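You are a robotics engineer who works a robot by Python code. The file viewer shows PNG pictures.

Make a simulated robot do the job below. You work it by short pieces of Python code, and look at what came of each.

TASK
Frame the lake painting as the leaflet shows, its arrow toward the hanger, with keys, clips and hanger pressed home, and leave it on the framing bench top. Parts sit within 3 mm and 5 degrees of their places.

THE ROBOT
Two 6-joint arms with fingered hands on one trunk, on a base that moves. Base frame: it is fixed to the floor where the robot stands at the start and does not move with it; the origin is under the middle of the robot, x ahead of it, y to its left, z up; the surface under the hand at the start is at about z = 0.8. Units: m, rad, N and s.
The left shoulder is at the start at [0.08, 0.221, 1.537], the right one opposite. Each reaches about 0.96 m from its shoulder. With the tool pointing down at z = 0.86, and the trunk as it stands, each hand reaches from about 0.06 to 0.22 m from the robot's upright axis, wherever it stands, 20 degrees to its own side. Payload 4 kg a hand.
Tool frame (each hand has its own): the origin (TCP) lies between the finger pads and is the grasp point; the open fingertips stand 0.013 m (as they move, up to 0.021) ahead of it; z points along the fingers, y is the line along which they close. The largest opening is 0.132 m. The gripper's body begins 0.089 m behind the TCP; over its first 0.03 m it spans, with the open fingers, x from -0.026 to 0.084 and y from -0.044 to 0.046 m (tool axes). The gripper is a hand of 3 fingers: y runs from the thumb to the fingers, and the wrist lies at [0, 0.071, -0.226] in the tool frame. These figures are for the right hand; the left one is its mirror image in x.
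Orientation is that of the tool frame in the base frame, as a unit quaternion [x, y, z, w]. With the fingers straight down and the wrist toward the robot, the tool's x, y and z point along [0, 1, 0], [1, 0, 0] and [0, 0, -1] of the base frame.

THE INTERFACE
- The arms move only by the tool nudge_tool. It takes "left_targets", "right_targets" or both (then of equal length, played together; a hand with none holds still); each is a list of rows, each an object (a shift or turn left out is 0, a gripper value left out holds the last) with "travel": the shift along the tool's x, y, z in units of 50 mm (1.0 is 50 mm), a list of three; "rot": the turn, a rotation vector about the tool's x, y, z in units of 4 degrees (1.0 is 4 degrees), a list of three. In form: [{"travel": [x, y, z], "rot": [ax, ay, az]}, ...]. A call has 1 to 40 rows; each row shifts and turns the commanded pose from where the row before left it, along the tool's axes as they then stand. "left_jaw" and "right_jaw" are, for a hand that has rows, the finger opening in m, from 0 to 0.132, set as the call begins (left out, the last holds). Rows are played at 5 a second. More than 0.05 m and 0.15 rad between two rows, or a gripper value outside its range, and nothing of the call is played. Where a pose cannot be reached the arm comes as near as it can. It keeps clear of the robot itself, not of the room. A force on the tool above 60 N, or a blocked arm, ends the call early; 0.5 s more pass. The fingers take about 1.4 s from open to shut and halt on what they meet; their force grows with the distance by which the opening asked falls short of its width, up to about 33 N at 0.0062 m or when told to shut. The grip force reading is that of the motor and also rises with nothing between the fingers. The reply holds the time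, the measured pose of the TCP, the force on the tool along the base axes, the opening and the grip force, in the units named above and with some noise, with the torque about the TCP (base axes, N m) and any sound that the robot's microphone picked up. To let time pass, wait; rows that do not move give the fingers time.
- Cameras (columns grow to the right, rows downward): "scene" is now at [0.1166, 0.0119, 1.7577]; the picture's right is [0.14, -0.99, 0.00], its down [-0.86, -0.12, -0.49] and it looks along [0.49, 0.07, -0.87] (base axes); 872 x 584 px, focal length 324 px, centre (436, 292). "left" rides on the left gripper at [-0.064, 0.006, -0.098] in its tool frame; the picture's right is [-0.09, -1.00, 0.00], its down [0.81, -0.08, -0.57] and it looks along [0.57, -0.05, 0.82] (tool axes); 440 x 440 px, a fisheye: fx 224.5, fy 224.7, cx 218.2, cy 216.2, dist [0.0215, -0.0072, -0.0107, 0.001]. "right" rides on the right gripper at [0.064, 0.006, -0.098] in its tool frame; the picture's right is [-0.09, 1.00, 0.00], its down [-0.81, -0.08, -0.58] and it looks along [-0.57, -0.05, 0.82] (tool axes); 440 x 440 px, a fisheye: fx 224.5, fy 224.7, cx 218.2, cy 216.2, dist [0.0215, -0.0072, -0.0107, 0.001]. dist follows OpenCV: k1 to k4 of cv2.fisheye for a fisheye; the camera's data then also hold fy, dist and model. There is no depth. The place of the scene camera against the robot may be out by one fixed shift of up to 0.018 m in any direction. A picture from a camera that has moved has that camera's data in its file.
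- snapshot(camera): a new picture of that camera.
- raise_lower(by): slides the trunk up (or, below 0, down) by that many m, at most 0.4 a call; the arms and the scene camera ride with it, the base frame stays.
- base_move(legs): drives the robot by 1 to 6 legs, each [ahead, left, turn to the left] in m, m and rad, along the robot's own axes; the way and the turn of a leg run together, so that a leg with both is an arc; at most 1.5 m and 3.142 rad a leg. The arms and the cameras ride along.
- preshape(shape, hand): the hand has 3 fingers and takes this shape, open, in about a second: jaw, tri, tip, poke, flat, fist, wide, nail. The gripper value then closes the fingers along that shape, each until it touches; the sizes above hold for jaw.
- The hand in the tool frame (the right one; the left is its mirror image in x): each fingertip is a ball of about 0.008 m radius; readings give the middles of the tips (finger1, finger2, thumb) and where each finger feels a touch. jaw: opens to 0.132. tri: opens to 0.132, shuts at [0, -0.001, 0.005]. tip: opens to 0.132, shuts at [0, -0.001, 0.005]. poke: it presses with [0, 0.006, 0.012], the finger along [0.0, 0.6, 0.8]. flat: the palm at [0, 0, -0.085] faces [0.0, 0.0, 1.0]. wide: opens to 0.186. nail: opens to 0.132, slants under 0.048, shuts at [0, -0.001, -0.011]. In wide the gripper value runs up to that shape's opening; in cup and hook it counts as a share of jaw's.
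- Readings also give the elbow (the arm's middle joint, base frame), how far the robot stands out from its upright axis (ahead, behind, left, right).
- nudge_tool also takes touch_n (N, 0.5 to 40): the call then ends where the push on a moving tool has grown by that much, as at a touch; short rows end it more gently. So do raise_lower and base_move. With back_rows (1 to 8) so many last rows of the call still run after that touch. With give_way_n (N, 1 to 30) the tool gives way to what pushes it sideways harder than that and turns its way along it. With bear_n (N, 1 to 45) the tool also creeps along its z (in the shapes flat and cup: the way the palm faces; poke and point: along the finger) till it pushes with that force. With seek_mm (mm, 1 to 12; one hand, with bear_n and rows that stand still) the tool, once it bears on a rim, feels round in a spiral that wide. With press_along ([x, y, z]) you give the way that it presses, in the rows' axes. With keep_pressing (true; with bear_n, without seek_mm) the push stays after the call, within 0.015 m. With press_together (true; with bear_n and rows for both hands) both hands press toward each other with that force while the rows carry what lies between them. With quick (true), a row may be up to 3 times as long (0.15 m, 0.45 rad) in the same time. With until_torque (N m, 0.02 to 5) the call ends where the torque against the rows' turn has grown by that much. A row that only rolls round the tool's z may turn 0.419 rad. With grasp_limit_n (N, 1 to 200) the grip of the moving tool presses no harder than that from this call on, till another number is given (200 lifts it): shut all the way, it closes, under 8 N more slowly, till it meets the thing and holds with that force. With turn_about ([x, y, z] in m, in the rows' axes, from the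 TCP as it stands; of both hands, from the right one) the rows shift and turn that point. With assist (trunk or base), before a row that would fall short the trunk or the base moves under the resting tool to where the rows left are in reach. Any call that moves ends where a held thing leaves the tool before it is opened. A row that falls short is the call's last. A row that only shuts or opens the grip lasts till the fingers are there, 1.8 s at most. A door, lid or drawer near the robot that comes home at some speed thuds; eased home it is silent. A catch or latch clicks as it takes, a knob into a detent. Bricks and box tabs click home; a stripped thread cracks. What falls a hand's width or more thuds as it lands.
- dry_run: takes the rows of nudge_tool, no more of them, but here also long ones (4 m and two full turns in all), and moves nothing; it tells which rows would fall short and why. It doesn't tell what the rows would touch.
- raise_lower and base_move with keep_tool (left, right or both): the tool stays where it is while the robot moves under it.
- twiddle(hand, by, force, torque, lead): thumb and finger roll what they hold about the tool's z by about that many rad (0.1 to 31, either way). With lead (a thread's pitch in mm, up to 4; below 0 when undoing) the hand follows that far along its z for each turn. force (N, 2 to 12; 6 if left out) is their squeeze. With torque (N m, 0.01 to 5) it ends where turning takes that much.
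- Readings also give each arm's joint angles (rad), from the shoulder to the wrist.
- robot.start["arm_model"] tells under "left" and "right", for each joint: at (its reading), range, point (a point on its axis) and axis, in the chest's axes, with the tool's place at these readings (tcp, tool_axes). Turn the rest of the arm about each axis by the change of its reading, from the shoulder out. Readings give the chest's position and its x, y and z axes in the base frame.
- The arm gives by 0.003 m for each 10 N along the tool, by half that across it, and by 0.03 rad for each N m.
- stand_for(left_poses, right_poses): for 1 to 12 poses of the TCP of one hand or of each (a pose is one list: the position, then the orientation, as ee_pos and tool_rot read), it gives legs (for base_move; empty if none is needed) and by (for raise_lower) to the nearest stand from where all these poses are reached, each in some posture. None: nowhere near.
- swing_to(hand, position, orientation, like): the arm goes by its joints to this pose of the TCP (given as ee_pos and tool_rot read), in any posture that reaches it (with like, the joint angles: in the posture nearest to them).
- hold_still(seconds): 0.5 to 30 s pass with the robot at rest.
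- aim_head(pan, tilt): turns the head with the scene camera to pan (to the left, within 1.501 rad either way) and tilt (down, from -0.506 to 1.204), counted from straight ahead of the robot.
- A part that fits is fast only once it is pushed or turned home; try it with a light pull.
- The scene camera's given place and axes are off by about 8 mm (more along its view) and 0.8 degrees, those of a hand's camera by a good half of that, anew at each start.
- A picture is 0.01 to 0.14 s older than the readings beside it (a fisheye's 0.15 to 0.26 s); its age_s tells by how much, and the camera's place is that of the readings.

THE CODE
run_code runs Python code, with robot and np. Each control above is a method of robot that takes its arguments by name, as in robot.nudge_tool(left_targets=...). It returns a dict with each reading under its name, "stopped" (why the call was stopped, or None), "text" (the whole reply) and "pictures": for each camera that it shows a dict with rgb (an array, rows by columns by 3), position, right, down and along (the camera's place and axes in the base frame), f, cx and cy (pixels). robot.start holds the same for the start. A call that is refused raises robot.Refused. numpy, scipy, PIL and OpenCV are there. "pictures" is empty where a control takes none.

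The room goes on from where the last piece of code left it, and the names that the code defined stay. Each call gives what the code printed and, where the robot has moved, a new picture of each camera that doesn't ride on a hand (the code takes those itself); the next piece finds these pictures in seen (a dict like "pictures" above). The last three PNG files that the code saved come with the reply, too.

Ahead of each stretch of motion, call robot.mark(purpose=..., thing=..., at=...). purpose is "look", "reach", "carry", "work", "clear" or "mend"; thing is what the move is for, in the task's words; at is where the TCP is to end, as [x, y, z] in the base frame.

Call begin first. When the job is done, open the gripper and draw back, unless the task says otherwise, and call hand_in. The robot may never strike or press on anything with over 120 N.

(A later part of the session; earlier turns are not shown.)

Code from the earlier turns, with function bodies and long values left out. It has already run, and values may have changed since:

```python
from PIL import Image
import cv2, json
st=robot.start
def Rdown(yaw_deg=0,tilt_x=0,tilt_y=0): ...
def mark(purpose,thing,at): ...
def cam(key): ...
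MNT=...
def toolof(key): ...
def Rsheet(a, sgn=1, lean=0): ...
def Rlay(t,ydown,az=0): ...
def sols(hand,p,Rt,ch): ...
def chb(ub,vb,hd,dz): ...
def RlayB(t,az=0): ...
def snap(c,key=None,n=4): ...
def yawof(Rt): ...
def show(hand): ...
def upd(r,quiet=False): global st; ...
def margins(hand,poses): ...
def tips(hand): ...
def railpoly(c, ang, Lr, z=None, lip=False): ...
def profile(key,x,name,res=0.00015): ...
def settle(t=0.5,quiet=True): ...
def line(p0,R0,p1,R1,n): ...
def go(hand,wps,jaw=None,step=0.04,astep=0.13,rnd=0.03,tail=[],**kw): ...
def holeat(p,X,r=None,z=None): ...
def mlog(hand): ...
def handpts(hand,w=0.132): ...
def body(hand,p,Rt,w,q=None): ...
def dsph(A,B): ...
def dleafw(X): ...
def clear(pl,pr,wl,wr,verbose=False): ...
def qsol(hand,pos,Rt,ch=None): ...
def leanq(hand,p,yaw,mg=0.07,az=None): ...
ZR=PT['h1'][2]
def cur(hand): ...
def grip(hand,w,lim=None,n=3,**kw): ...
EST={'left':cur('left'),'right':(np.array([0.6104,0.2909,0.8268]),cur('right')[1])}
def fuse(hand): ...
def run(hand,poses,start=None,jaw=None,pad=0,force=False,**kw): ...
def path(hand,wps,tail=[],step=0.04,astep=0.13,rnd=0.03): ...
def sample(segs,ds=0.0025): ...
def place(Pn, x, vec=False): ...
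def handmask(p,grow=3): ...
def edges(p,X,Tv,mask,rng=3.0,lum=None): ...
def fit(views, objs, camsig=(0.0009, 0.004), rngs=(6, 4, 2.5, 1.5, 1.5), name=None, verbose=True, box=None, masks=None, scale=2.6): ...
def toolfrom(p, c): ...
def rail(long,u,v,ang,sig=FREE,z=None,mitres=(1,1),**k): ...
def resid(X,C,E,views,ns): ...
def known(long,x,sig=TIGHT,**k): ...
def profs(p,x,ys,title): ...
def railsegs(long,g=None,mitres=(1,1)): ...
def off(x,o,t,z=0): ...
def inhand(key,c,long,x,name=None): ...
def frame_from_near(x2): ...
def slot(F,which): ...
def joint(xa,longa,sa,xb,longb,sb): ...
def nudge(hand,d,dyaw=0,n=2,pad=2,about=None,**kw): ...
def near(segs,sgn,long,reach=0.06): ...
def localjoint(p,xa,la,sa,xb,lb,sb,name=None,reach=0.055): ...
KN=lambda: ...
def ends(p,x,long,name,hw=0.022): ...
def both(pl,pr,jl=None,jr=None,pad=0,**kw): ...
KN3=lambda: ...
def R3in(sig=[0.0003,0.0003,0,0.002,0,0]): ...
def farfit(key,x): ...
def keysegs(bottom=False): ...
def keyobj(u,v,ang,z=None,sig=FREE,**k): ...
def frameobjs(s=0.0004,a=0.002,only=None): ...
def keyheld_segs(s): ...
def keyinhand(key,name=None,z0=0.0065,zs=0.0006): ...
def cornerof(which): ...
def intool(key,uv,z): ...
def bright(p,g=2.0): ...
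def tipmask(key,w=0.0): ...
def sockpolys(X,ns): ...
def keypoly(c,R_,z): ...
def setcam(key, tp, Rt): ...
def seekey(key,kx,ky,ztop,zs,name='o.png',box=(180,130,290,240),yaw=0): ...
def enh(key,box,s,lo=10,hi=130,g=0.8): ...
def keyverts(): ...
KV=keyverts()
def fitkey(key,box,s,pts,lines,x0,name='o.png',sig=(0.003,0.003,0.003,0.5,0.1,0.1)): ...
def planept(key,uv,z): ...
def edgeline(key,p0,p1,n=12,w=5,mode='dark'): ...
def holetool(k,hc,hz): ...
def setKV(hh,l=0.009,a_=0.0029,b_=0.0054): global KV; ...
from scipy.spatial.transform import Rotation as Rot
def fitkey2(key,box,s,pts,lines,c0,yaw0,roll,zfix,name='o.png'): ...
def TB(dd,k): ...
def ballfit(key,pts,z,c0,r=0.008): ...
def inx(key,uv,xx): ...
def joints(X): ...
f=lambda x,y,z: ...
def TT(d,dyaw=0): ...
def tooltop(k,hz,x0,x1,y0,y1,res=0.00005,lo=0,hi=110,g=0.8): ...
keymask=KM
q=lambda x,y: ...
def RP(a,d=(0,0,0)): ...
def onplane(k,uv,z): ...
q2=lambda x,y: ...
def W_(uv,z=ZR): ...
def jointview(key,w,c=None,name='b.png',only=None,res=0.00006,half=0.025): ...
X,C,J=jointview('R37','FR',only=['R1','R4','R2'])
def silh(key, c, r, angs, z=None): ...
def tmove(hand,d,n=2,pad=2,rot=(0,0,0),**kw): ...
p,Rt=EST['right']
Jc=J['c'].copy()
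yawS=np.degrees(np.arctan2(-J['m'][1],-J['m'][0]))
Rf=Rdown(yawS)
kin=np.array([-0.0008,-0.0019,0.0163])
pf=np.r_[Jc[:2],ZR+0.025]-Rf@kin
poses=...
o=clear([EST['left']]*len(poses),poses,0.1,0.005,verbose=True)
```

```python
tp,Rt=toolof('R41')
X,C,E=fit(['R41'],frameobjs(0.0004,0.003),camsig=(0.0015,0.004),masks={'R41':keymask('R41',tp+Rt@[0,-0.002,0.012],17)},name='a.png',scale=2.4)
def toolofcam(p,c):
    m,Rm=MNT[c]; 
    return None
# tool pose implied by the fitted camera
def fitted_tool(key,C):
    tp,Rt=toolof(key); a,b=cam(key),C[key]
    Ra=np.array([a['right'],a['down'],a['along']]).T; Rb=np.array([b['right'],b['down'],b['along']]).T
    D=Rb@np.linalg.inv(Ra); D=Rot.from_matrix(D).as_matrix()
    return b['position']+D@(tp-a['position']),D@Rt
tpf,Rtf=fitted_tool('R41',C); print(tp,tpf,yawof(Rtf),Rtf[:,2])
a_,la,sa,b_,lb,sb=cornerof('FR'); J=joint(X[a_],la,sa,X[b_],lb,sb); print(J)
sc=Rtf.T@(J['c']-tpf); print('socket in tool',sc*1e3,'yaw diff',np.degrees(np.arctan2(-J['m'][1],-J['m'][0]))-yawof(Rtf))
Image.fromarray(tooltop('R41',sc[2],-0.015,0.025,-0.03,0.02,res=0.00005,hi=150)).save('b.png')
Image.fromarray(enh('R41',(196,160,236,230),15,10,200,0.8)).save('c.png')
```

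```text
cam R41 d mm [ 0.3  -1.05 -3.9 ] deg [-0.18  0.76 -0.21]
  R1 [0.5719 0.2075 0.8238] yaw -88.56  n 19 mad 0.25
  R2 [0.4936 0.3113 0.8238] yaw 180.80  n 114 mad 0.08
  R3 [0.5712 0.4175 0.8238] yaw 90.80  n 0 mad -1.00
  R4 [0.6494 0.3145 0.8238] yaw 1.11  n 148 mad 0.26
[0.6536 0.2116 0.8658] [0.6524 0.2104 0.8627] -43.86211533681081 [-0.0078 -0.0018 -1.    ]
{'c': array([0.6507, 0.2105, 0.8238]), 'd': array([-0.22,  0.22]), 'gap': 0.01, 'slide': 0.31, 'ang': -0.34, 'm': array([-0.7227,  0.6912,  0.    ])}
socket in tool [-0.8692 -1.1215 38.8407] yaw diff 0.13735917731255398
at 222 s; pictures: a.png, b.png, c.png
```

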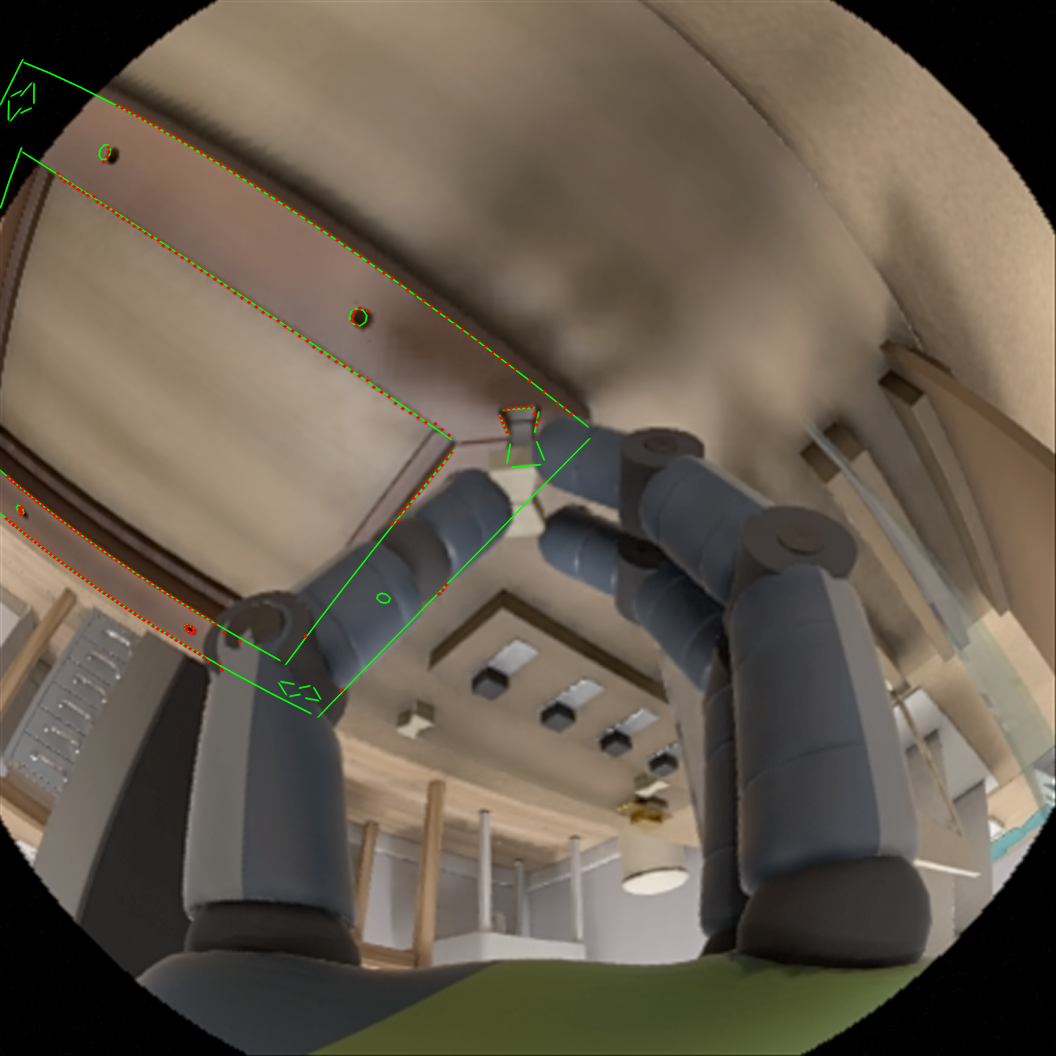

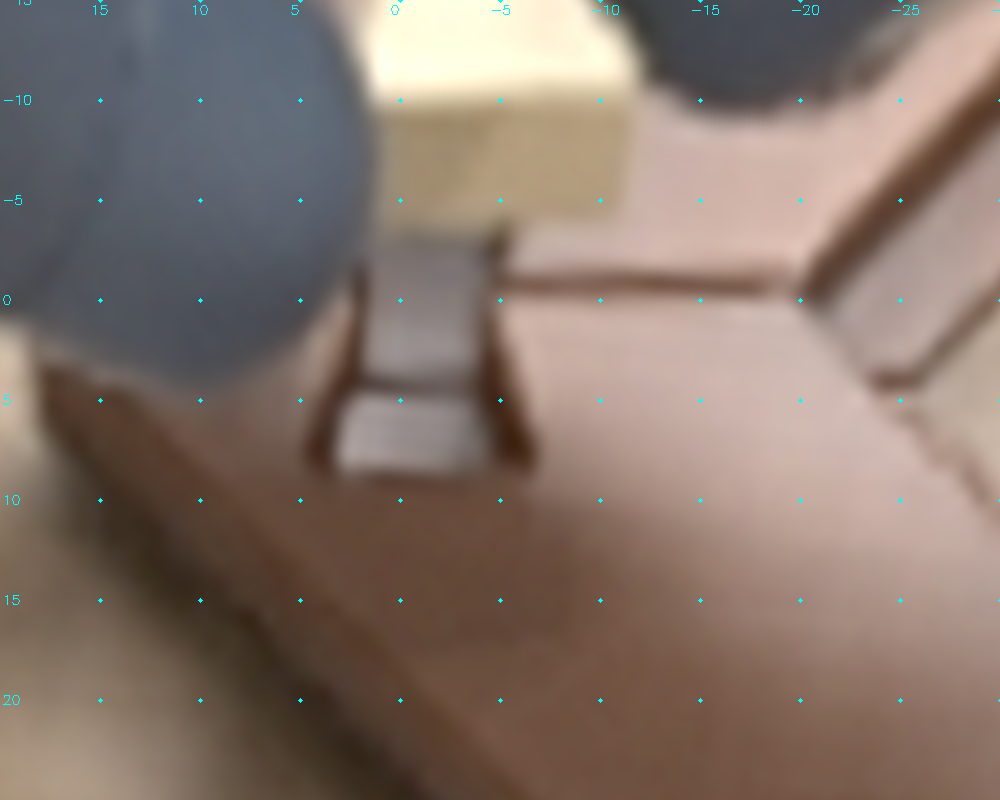

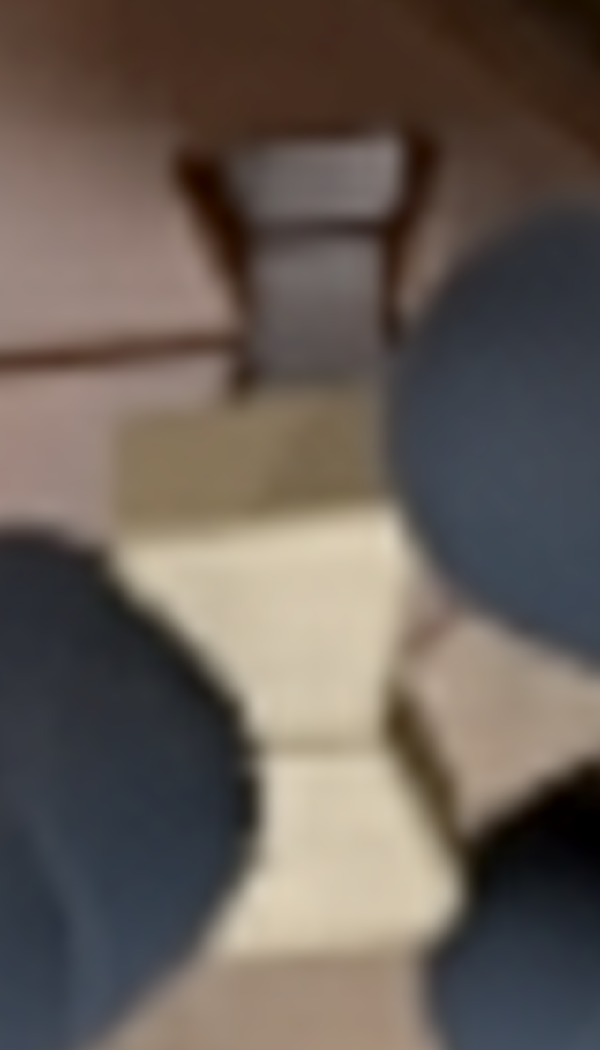

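```python
box=np.array([196,160,236,230]); s=15
pts=[(2,np.array((112,545))),(8,np.array((114,424))),(4,np.array((385,748)))]
lines=[((2,3),[(200,533),(380,510)]),((8,9),[(170,412),(360,388)]),((0,5),[(240,958),(400,950)]),((3,4),[(405,590),(393,690)]),((4,5),[(428,830),(460,890)]),((1,4),[(280,748)])]
xk=fitkey('R41',box,s,pts,lines,[-0.001,-0.002,0.0098,0,0,0],name='a.png',sig=(0.003,0.003,0.0004,0.3,0.03,0.1))
Kp=xk[:3]+Rot.from_rotvec(xk[3:]).apply(KV); print((Kp*1e3).round(1)); print('foot centre',(xk[:3]+Rot.from_rotvec(xk[3:]).apply([0,0,0.0055]))*1e3)
im=np.array(Image.open('a.png')); b=np.ascontiguousarray(enh('R41',box,s,10,220,0.8)); m=(im[...,1]>200)&(im[...,0]<100); b[m]=(0,255,0); Image.fromarray(b).save('a.png')
```

```text
centre mm [-0.9 -2.2  9.9] rot deg [ 0.8 -0.9 -1.5] sd [0.3 0.2 0.4] [2.  1.  1.2] res [-1.   0.1  0.  -0.7 -0.1 -1.1  0.2  0.4 -0.   0.1  0.8 -0.5 -1.  -0.1 -0.   0.3  0.4  0.  -0.1  0.2  0.  -0.5 -0.3]
[[-10.2  -7.6   4.6]
 [ -0.9  -5.2   4.8]
 [  8.2  -8.1   4.9]
 [  8.5   3.3   5.1]
 [ -0.7   1.    4.9]
 [ -9.9   3.8   4.8]
 [-10.3  -7.7  14.6]
 [ -1.1  -5.4  14.8]
 [  8.1  -8.2  14.9]
 [  8.4   3.2  15.1]
 [ -0.9   0.8  14.9]
 [-10.    3.7  14.8]]
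foot centre [-0.9954 -2.2788 15.3658]
at 222 s; pictures: a.png
```

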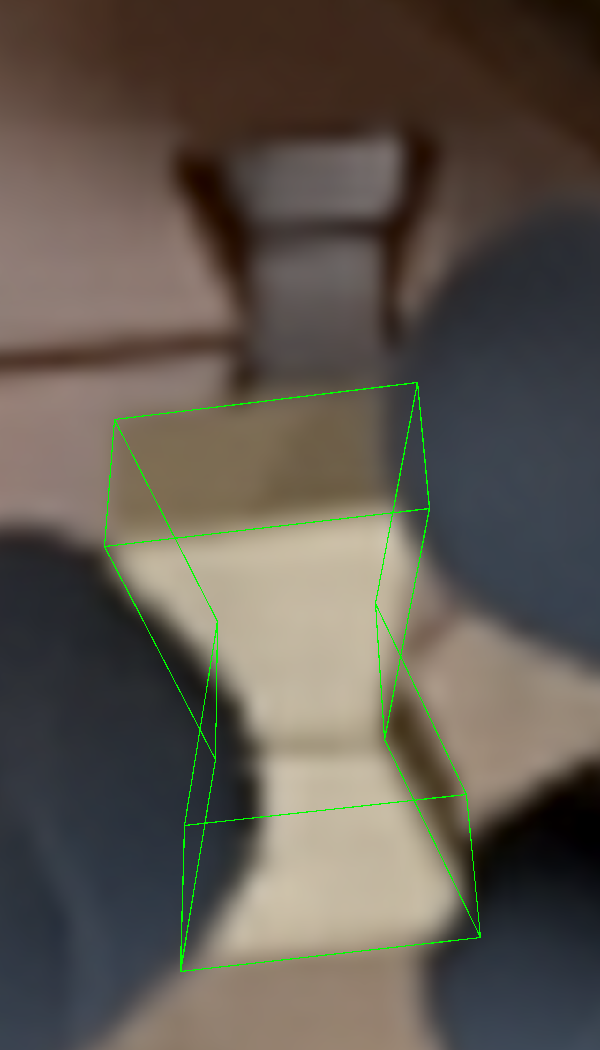

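```python
p,Rt=EST['right']; R2_=Rt@Rot.from_euler('z',1.0,degrees=True).as_matrix()
poses=[(p+Rt@np.array(d)*1e-3,R2_) for d in ((-1.3,0.95,10),(-1.3,0.95,17.5),(-1.3,0.95,21.5))]
r=run('right',poses,pad=3)
snap('right','R42',12)
tp,Rt=toolof('R42'); hz=(EST['right'][0][2]+st['right_ee_pos'][2]+tp[2])/3-ZR; print(hz)
def keyoverlay(key,hz,Kp,x0=-0.015,x1=0.025,y0=-0.025,y1=0.015,res=0.00004,hi=170):
    im=tooltop(key,hz,x0,x1,y0,y1,res=res,hi=hi)
    P=Kp[6:,:2]; pts=np.c_[(y1-P[:,1])/res,(P[:,0]-x0)/res]
    cv2.polylines(im,[pts.round().astype(np.int32)],True,(0,255,0),1,cv2.LINE_AA); return im
Image.fromarray(keyoverlay('R42',hz,Kp)).save('b.png')
```

```text
t 223.7 stopped None rows 6 margin 0.224
  | right_touch: [[0.01, 0.0037, 0.0052], [-0.0079, 0.0054, 0.0048], [-0.0002, -0.0047, 0.0035]]
right pos [0.6528 0.2104 0.8445] yaw -44.65 z [ 0.0051 -0.0024 -1.    ] F [-0.1  0.4  0.2] T [-0.01  0.06  0.  ] w 0.0047 g 4.4 q [-0.36  0.42  0.96  0.62 -1.69  1.11]
   fused [0.6525 0.2091 0.8441] err mm [-1.  -0.4  0. ] deg [-0.04  0.   -0.04]
0.020242076649494956
at 224 s; pictures: scene, b.png
```

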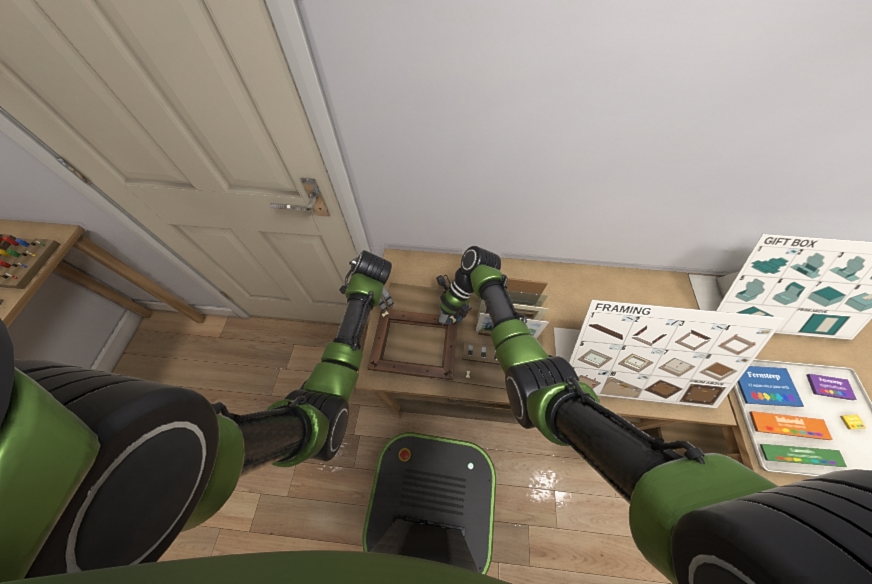

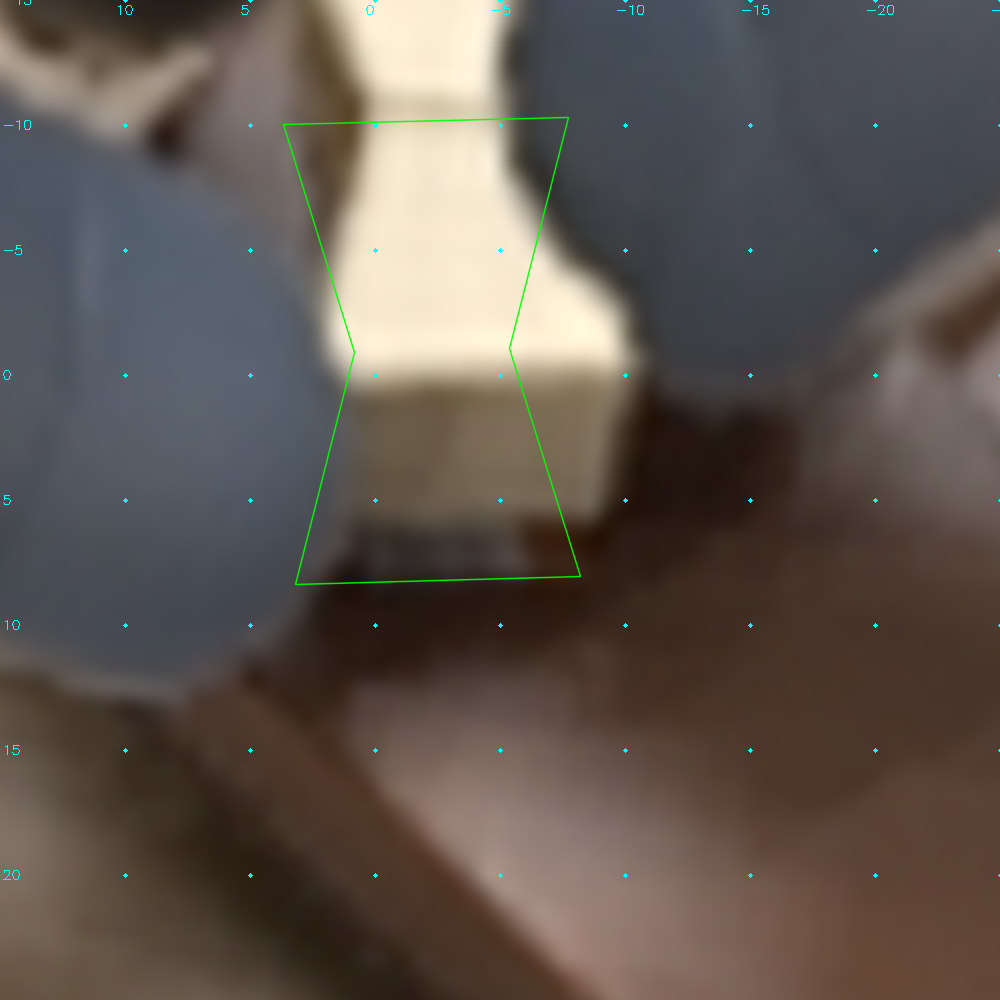

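```python
snap('right','R42',24)
a=keyoverlay('R42',hz,Kp,x0=-0.002,x1=0.016,y0=-0.016,y1=0.01,res=0.00003,hi=45)
Image.fromarray(a).save('b.png')
tp,Rt=toolof('R41'); hz1=0.0418
A=tooltop('R41',hz1,-0.03,0.05,-0.06,0.03,res=0.0001,hi=150); B=tooltop('R42',hz,-0.03,0.05,-0.06,0.03,res=0.0001,hi=150)
Image.fromarray(np.hstack([A,B])).save('a.png')
for k,h in(('R41',hz1),('R42',hz)):
    tp,Rt=toolof(k)
    X_,C_,E_=fit([k],frameobjs(0.0001,0.0005,only=['R4','R1']),camsig=(0.0015,0.002),masks={k:keymask(k,tp+Rt@[0,-0.002,0.012],17)})
    tpf,Rtf=fitted_tool(k,C_); a_,la,sa,b_,lb,sb=cornerof('FR'); J_=joint(X_[a_],la,sa,X_[b_],lb,sb)
    sc=Rtf.T@(J_['c']-tpf); o=np.array([0.064,0.006,-0.098]); print(k,sc*1e3,(o+(sc-o)*(h+0.098)/(sc[2]+0.098))*1e3,np.degrees(np.arctan2(-J_['m'][1],-J_['m'][0]))-yawof(Rtf))
```

```text
cam R41 d mm [-0.75 -1.46 -3.71] deg [-0.16 -0.05 -0.19]
  R1 [0.5719 0.2073 0.8238] yaw -88.59  n 18 mad 0.18
  R4 [0.6504 0.3143 0.8238] yaw 1.07  n 147 mad 0.15
R41 [-1.018  -1.5618 38.3187] [-2.6784 -1.755  41.8   ] 0.08064195409993857
 cam R42 d mm [ 1.44  0.66 -1.76] deg [-0.07 -0.04 -0.21]
  R1 [0.5719 0.2072 0.8238] yaw -88.59  n 49 mad 0.36
  R4 [0.6504 0.3144 0.8238] yaw 1.06  n 123 mad 0.06
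R42 [-0.4733 -3.0043 18.0746] [-1.6772 -3.1724 20.2421] 1.0513072022127972
at 224 s; pictures: b.png, a.png
```

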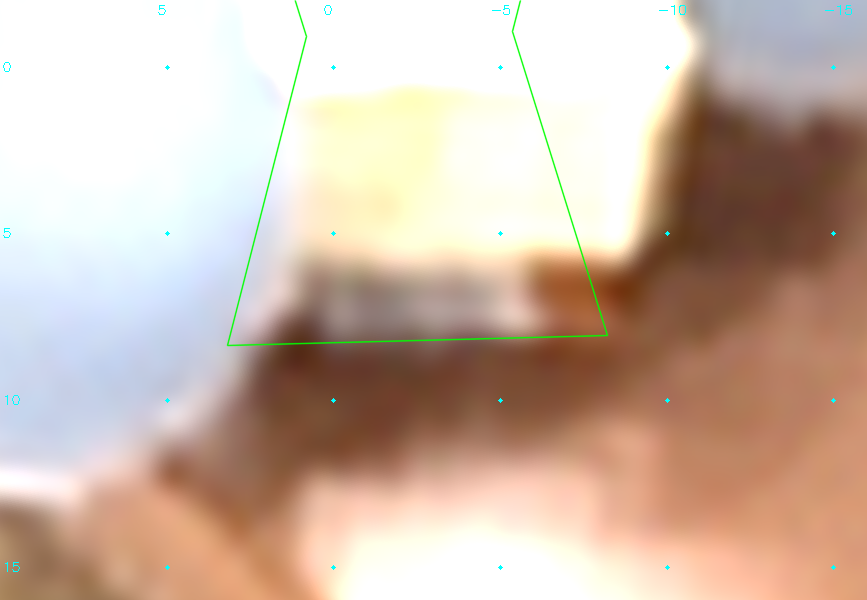

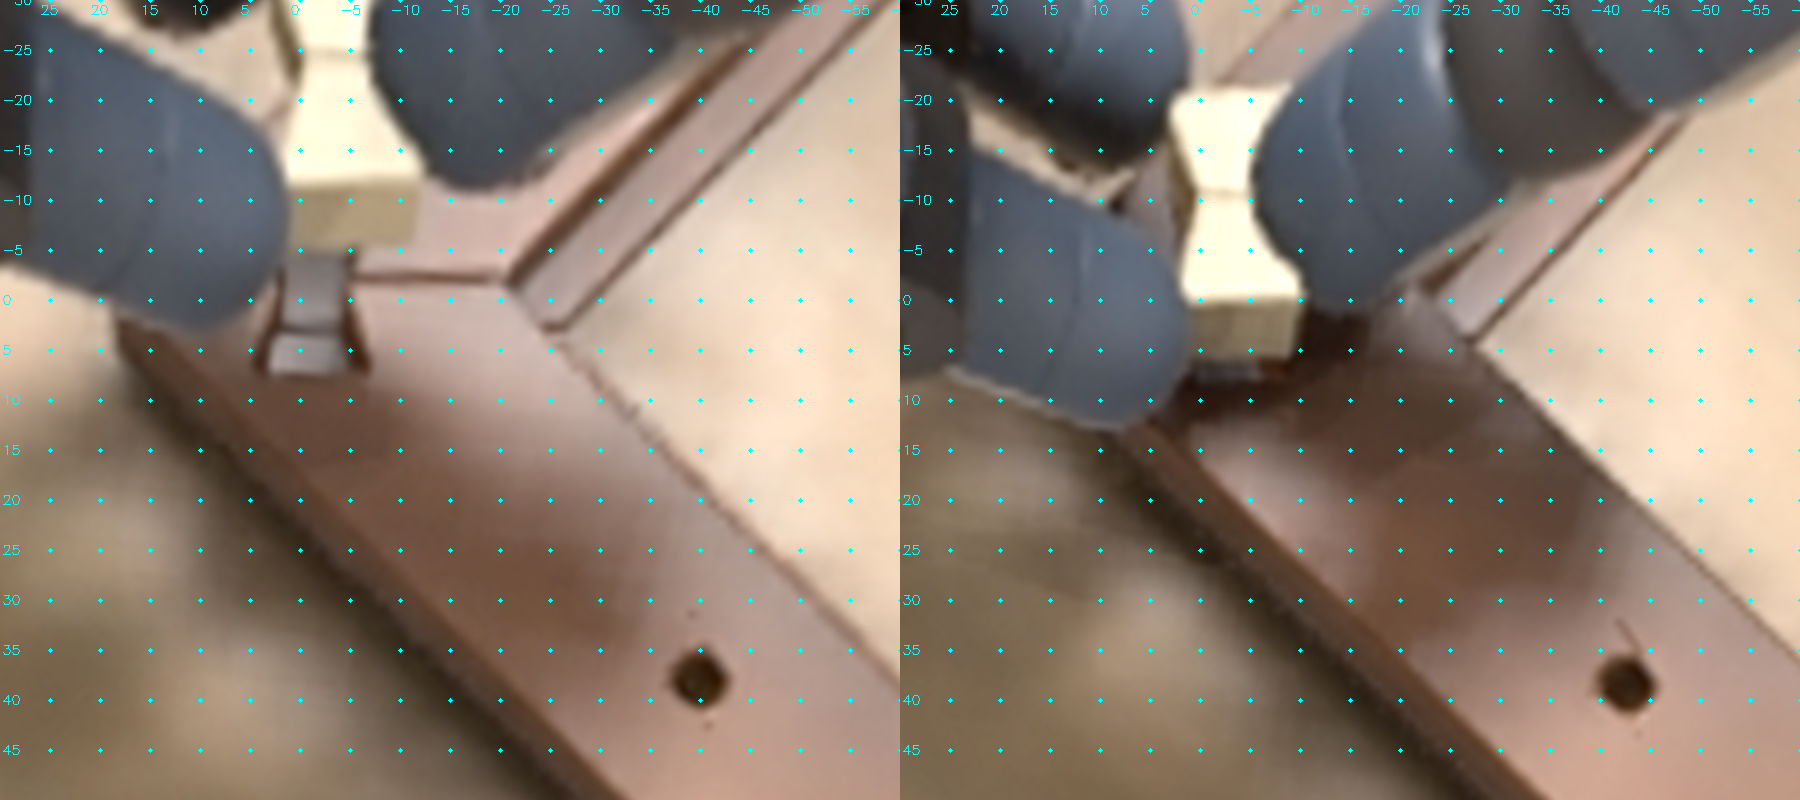

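```python
r=tmove('right',(-0.45,-0.85,3.0),n=2,pad=3)
snap('right','R43',20)
hz3=hz-0.003
a=keyoverlay('R43',hz3,Kp,x0=-0.002,x1=0.016,y0=-0.016,y1=0.01,res=0.00003,hi=45)
Image.fromarray(a).save('b.png')
A=tooltop('R42',hz,-0.03,0.05,-0.06,0.03,res=0.0001,hi=150); B=tooltop('R43',hz3,-0.03,0.05,-0.06,0.03,res=0.0001,hi=150)
Image.fromarray(np.hstack([A,B])).save('a.png')
def sockintool(k,h,w,only):
    tp,Rt=toolof(k)
    X_,C_,E_=fit([k],frameobjs(0.0001,0.0005,only=only),camsig=(0.0015,0.002),masks={k:keymask(k,tp+Rt@[0,-0.002,0.012],17)},verbose=False)
    tpf,Rtf=fitted_tool(k,C_); a_,la,sa,b_,lb,sb=cornerof(w); J_=joint(X_[a_],la,sa,X_[b_],lb,sb)
    sc=Rtf.T@(J_['c']-tpf); o=np.array([0.064 if k[0]=='R' else -0.064,0.006,-0.098]); s2=(o+(sc-o)*(h+0.098)/(sc[2]+0.098))
    print(k,'free z',(sc*1e3).round(2),'at h',(s2*1e3).round(2),'yaw %.2f'%((np.degrees(np.arctan2(-J_['m'][1],-J_['m'][0]))-yawof(Rtf)+90)%180-90)); return s2
sockintool('R42',hz,'FR',['R4','R1']); sockintool('R43',hz3,'FR',['R4','R1'])
```

```text
t 224.8 stopped None rows 5 margin 0.217
  | right_touch: [[0.0104, 0.004, 0.0053], [-0.0085, 0.0046, 0.0047], [0.0005, -0.0044, 0.0038]]
right pos [0.6516 0.2101 0.8427] yaw -44.65 z [ 0.0051 -0.0024 -1.    ] F [-0.1 -0.4 -0.5] T [-0.02  0.01 -0.02] w 0.0047 g 3.6 q [-0.36  0.42  0.96  0.62 -1.68  1.1 ]
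   fused [0.6516 0.2093 0.8413] err mm [-0.8 -0.4  0.3] deg [-0.   -0.    0.02]
R42 free z [-0.47 -3.   18.07] at h [-1.68 -3.17 20.24] yaw 1.05
R43 free z [-0.11 -1.76 15.16] at h [-1.29 -1.9  17.24] yaw 1.01
at 225 s; pictures: scene, b.png, a.png
```

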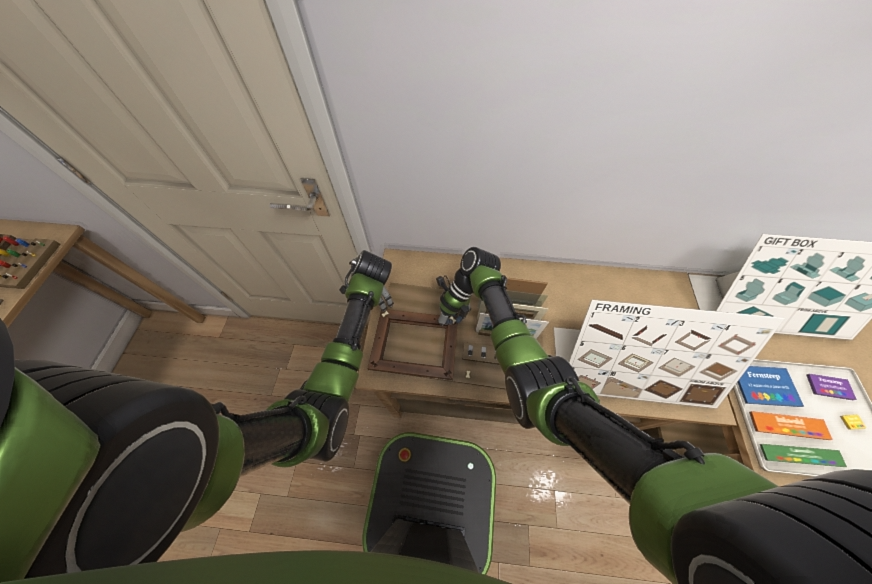

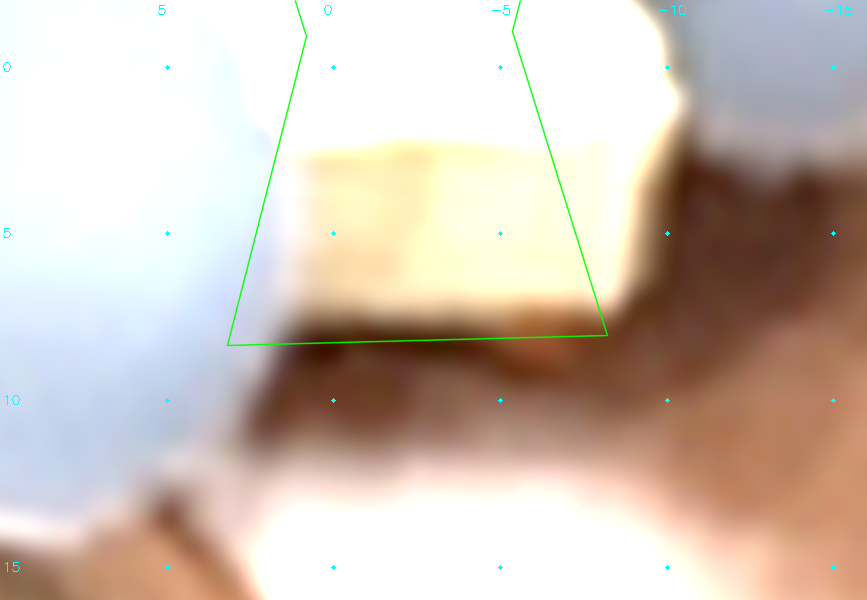

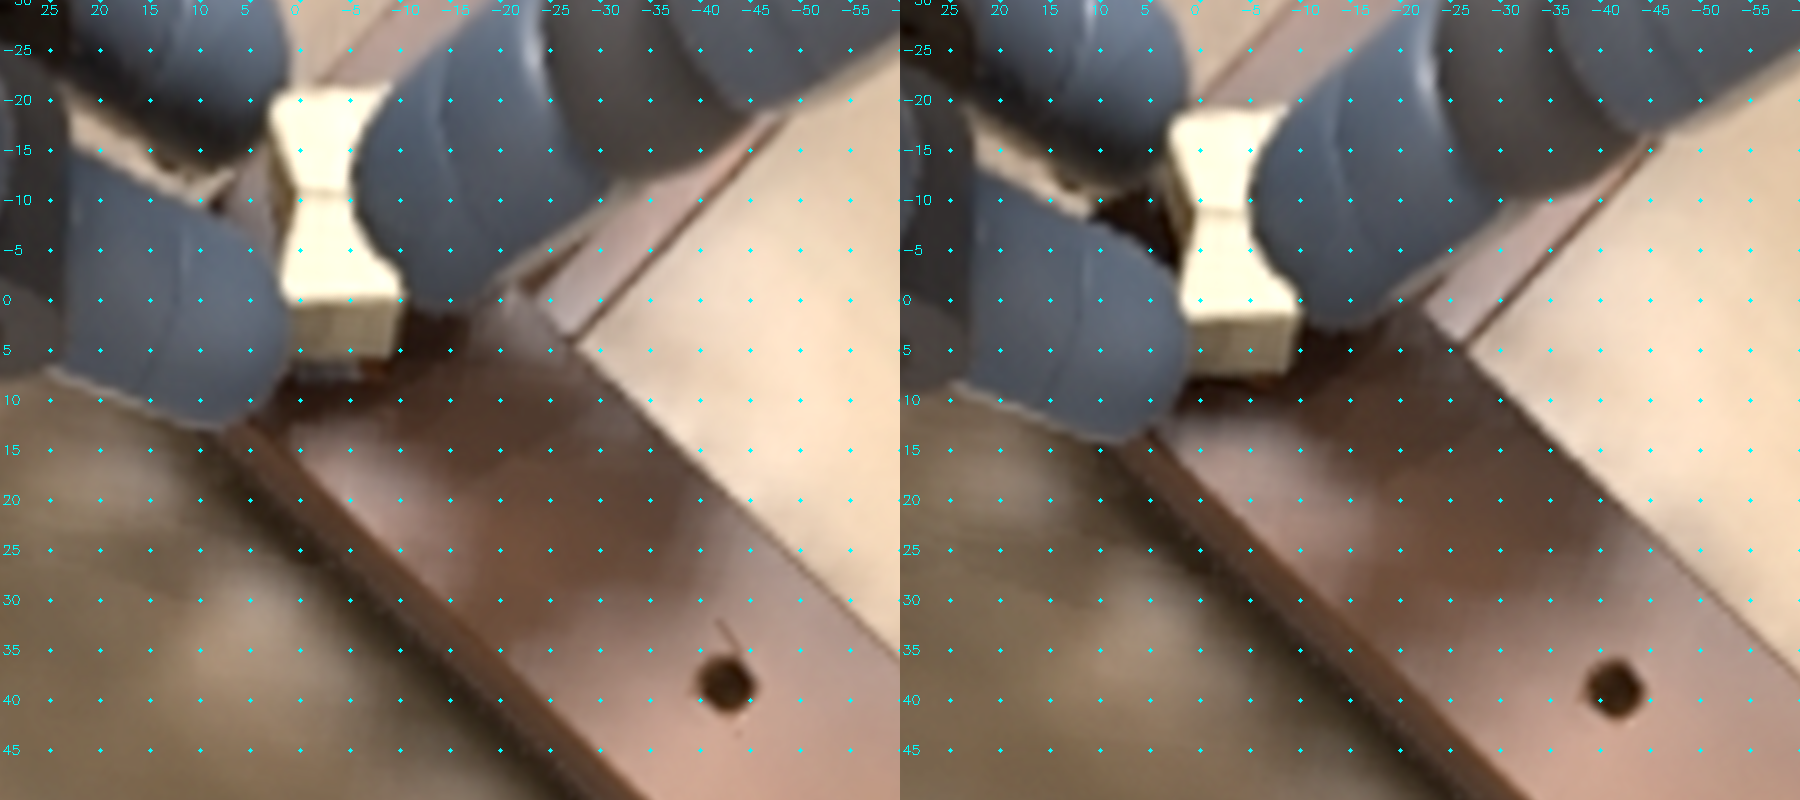

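```python
r=tmove('right',(0,0.1,2.1),n=2,pad=2,touch_n=1.5)
print(st['right_mean force'])
snap('right','R44',6)
if not r['stopped']:
    r=grip('right',0.016,n=3)
    snap('right','R45',10)
    Image.fromarray(np.hstack([tooltop(k,0.0152,-0.025,0.02,-0.022,0.018,res=0.00006,hi=170) for k in('R44','R45')])).save('a.png')
```

```text
t 225.8 stopped None rows 4 margin 0.21
  | right_touch: [[0.0103, 0.0045, 0.0052], [-0.0075, 0.006, 0.0051], [0.0001, -0.0045, 0.0035]]
right pos [0.6528 0.2097 0.8393] yaw -44.65 z [ 0.0044 -0.0006 -1.    ] F [-0.2  0.2  0. ] T [ 0.02  0.01 -0.02] w 0.0047 g 4.0 q [-0.36  0.42  0.94  0.62 -1.67  1.1 ]
   fused [0.6523 0.2091 0.8383] err mm [-0.2 -0.5 -0.7] deg [ 0.07 -0.   -0.01]
[0.06, -0.31, -0.15]
t 227.4 stopped None
right pos [0.6528 0.2097 0.8393] yaw -44.65 z [ 0.0051 -0.0024 -1.    ] F [0.3 0.3 0.1] T [ 0.03 -0.04  0.03] w 0.0161 g 0.2 q [-0.36  0.42  0.94  0.62 -1.67  1.1 ]
   tips [[0.0122, 0.0155, 0.0051], [-0.0119, 0.0152, 0.0053], [0.0005, -0.0167, 0.0041]]
at 227 s; pictures: scene, a.png
```

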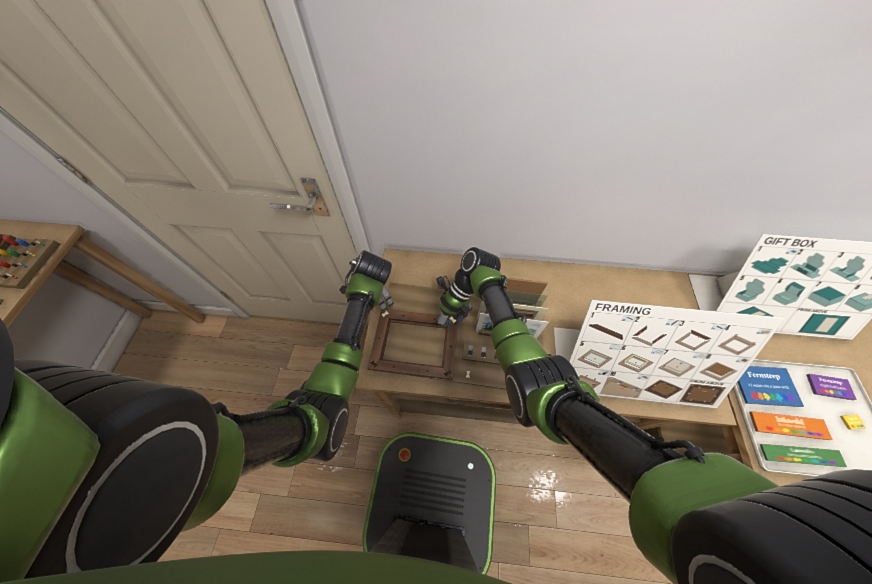

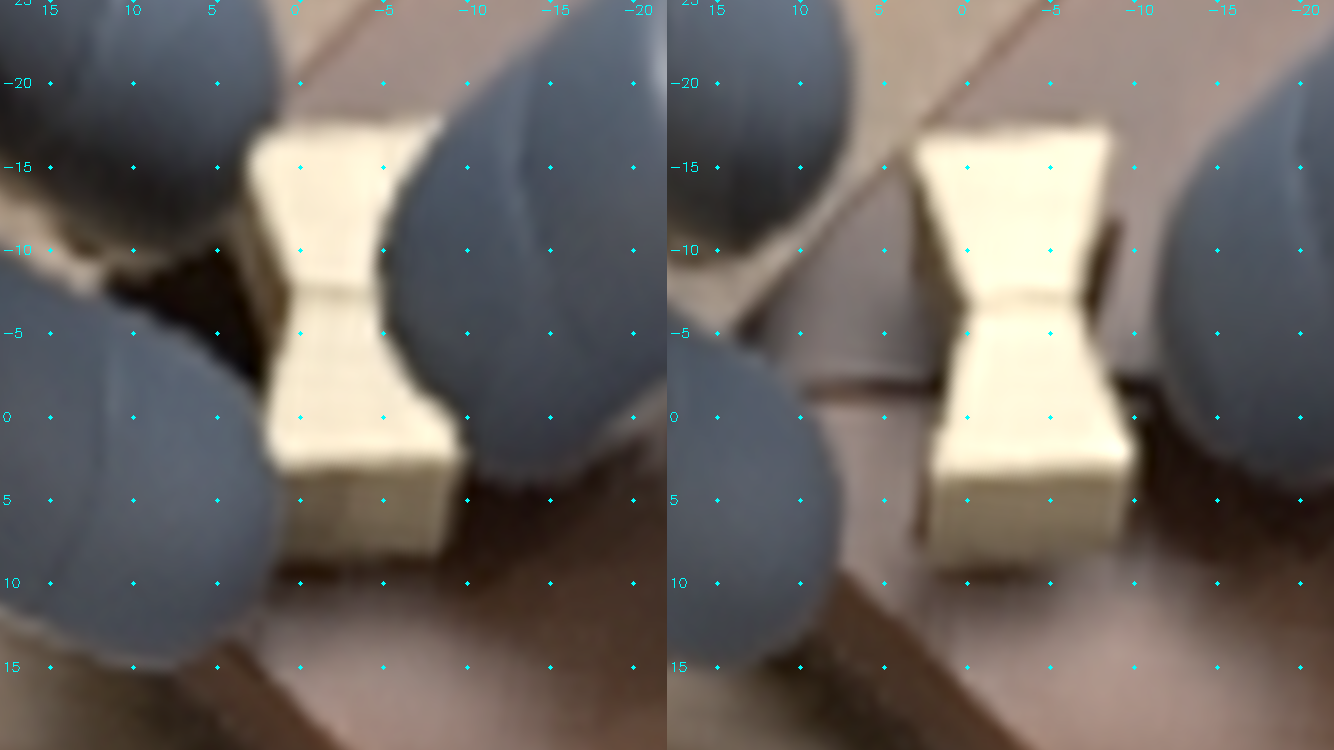

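```python
snap('right','R45',24)
Image.fromarray(np.hstack([tooltop('R45',0.0152,-0.02,0.013,-0.016,0.011,res=0.000035,lo=0,hi=h,g=0.8) for h in(200,70)])).save('a.png')
box=np.array([196,178,236,230]); s=20
Image.fromarray(enh('R45',box,s,5,200,0.7)).save('b.png')
```

```text
at 227 s; pictures: a.png, b.png
```

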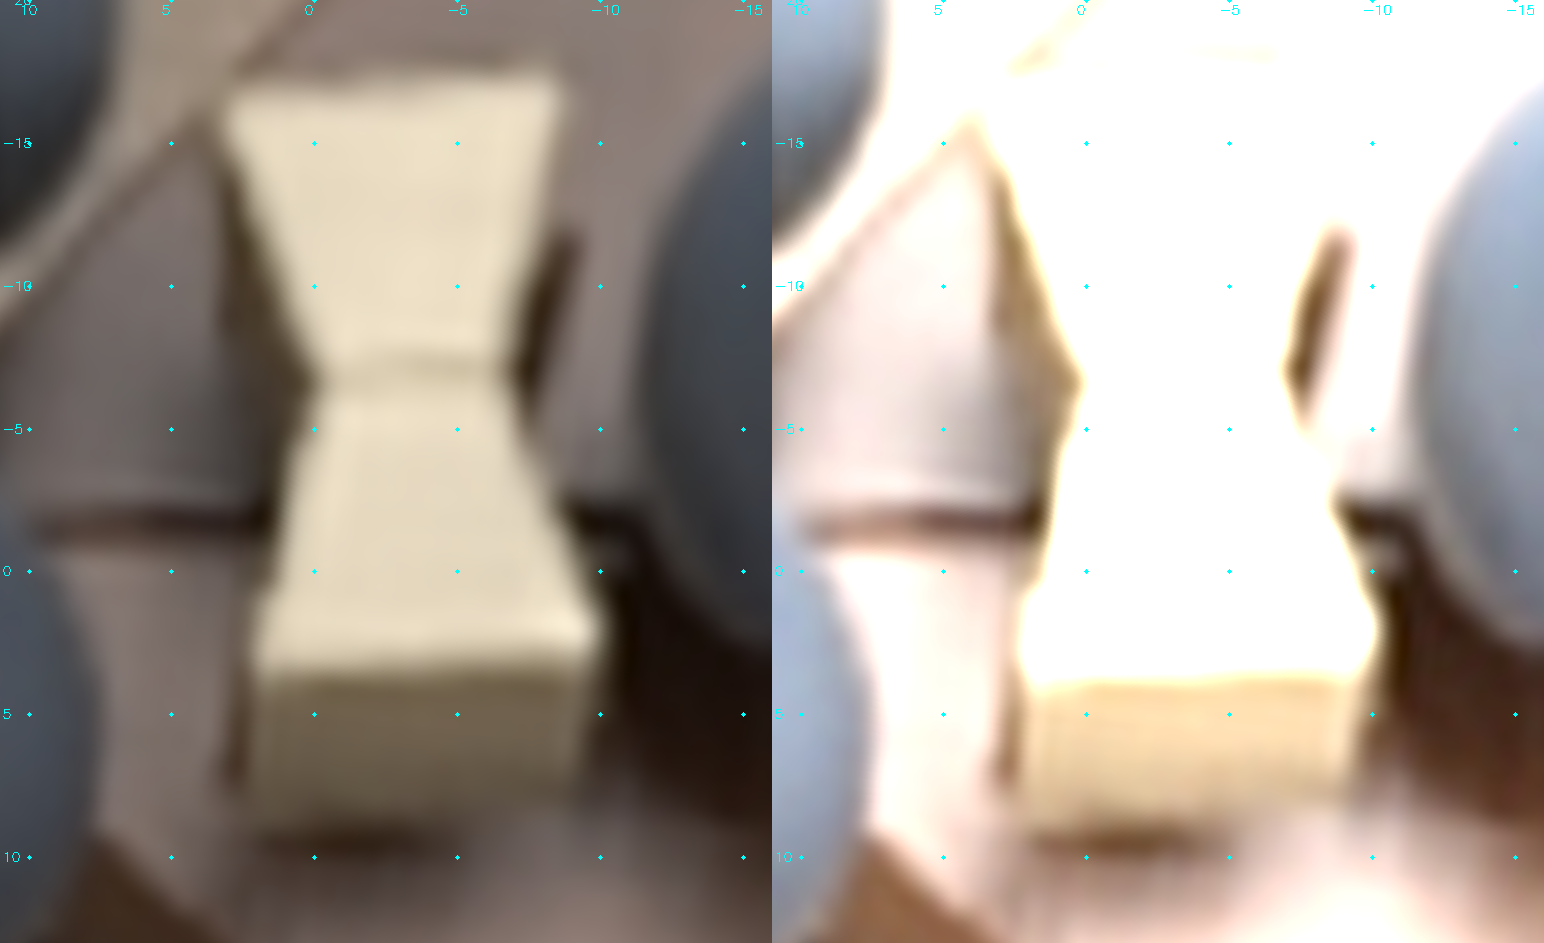

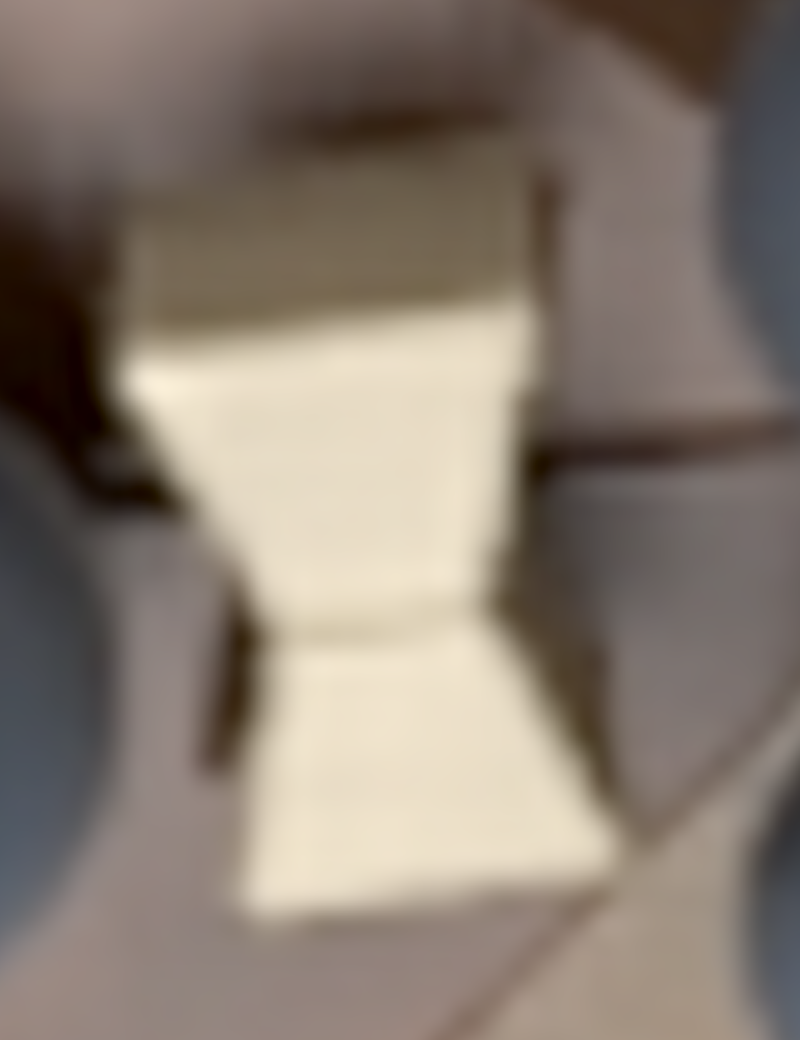

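```python
mark('mend','bow-tie key',EST['right'][0])
r=grip('right',0.002,lim=3,n=2)
snap('right','R46',8)
p,Rt=EST['right']; kc=np.array([-0.001,-0.0023,0]); R2_=Rt@Rot.from_euler('z',2.5,degrees=True).as_matrix()
p2=p+Rt@(kc+[-0.0008,-0.0004,0])-R2_@kc
r=run('right',line(p,Rt,p2,R2_,2),pad=3)
snap('right','R47',10)
Image.fromarray(np.hstack([tooltop(k,0.0152,-0.025,0.02,-0.018,0.012,res=0.00006,hi=170) for k in('R45','R46','R47')])).save('a.png')
for k in ('R43','R44','R45','R46','R47'): sockintool(k,0.0172 if k=='R43' else 0.0150,'FR',['R4','R1'])
```

```text
t 228.7 stopped None
  | right_touch: [[0.0115, 0.0042, 0.0051], [-0.0078, 0.0059, 0.0048], [0.0016, -0.0041, 0.0034]]
right pos [0.6529 0.2095 0.8393] yaw -44.65 z [ 0.0051 -0.0024 -1.    ] F [ 0.3 -0.5 -0.4] T [ 0.01 -0.01  0.02] w 0.0048 g 3.1 q [-0.36  0.42  0.94  0.62 -1.67  1.1 ]
   tips [[0.0118, 0.009, 0.0054], [-0.0116, 0.0114, 0.005], [-0.0001, -0.0113, 0.0037]]
t 229.8 stopped None rows 5 margin 0.218
  | right_touch: [[0.011, 0.0038, 0.0047], [-0.0077, 0.0066, 0.0053], [0.002, -0.0041, 0.0044]]
right pos [0.6521 0.2089 0.8399] yaw -47.16 z [ 0.0006 -0.0019 -1.    ] F [ 0.5 -0.4 -0.1] T [ 0.01 -0.01 -0.02] w 0.0037 g 3.0 q [-0.35  0.41  0.96  0.64 -1.66  1.14]
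   fused [0.6521 0.2089 0.839 ] err mm [ 0.6 -0.3  0. ] deg [-0.07  0.14 -0.1 ]
R43 free z [-0.11 -1.76 15.16] at h [-1.27 -1.9  17.2 ] yaw 1.01
R44 free z [-0.42 -2.05 12.97] at h [-1.59 -2.19 15.  ] yaw 1.01
R45 free z [-0.53 -2.81 12.6 ] at h [-1.93 -3.   15.  ] yaw 1.05
R46 free z [-0.57 -2.87 12.53] at h [-2.01 -3.07 15.  ] yaw 1.03
R47 free z [-0.09 -2.53 13.36] at h [-1.03 -2.66 15.  ] yaw 3.68
at 230 s; pictures: scene, a.png
```

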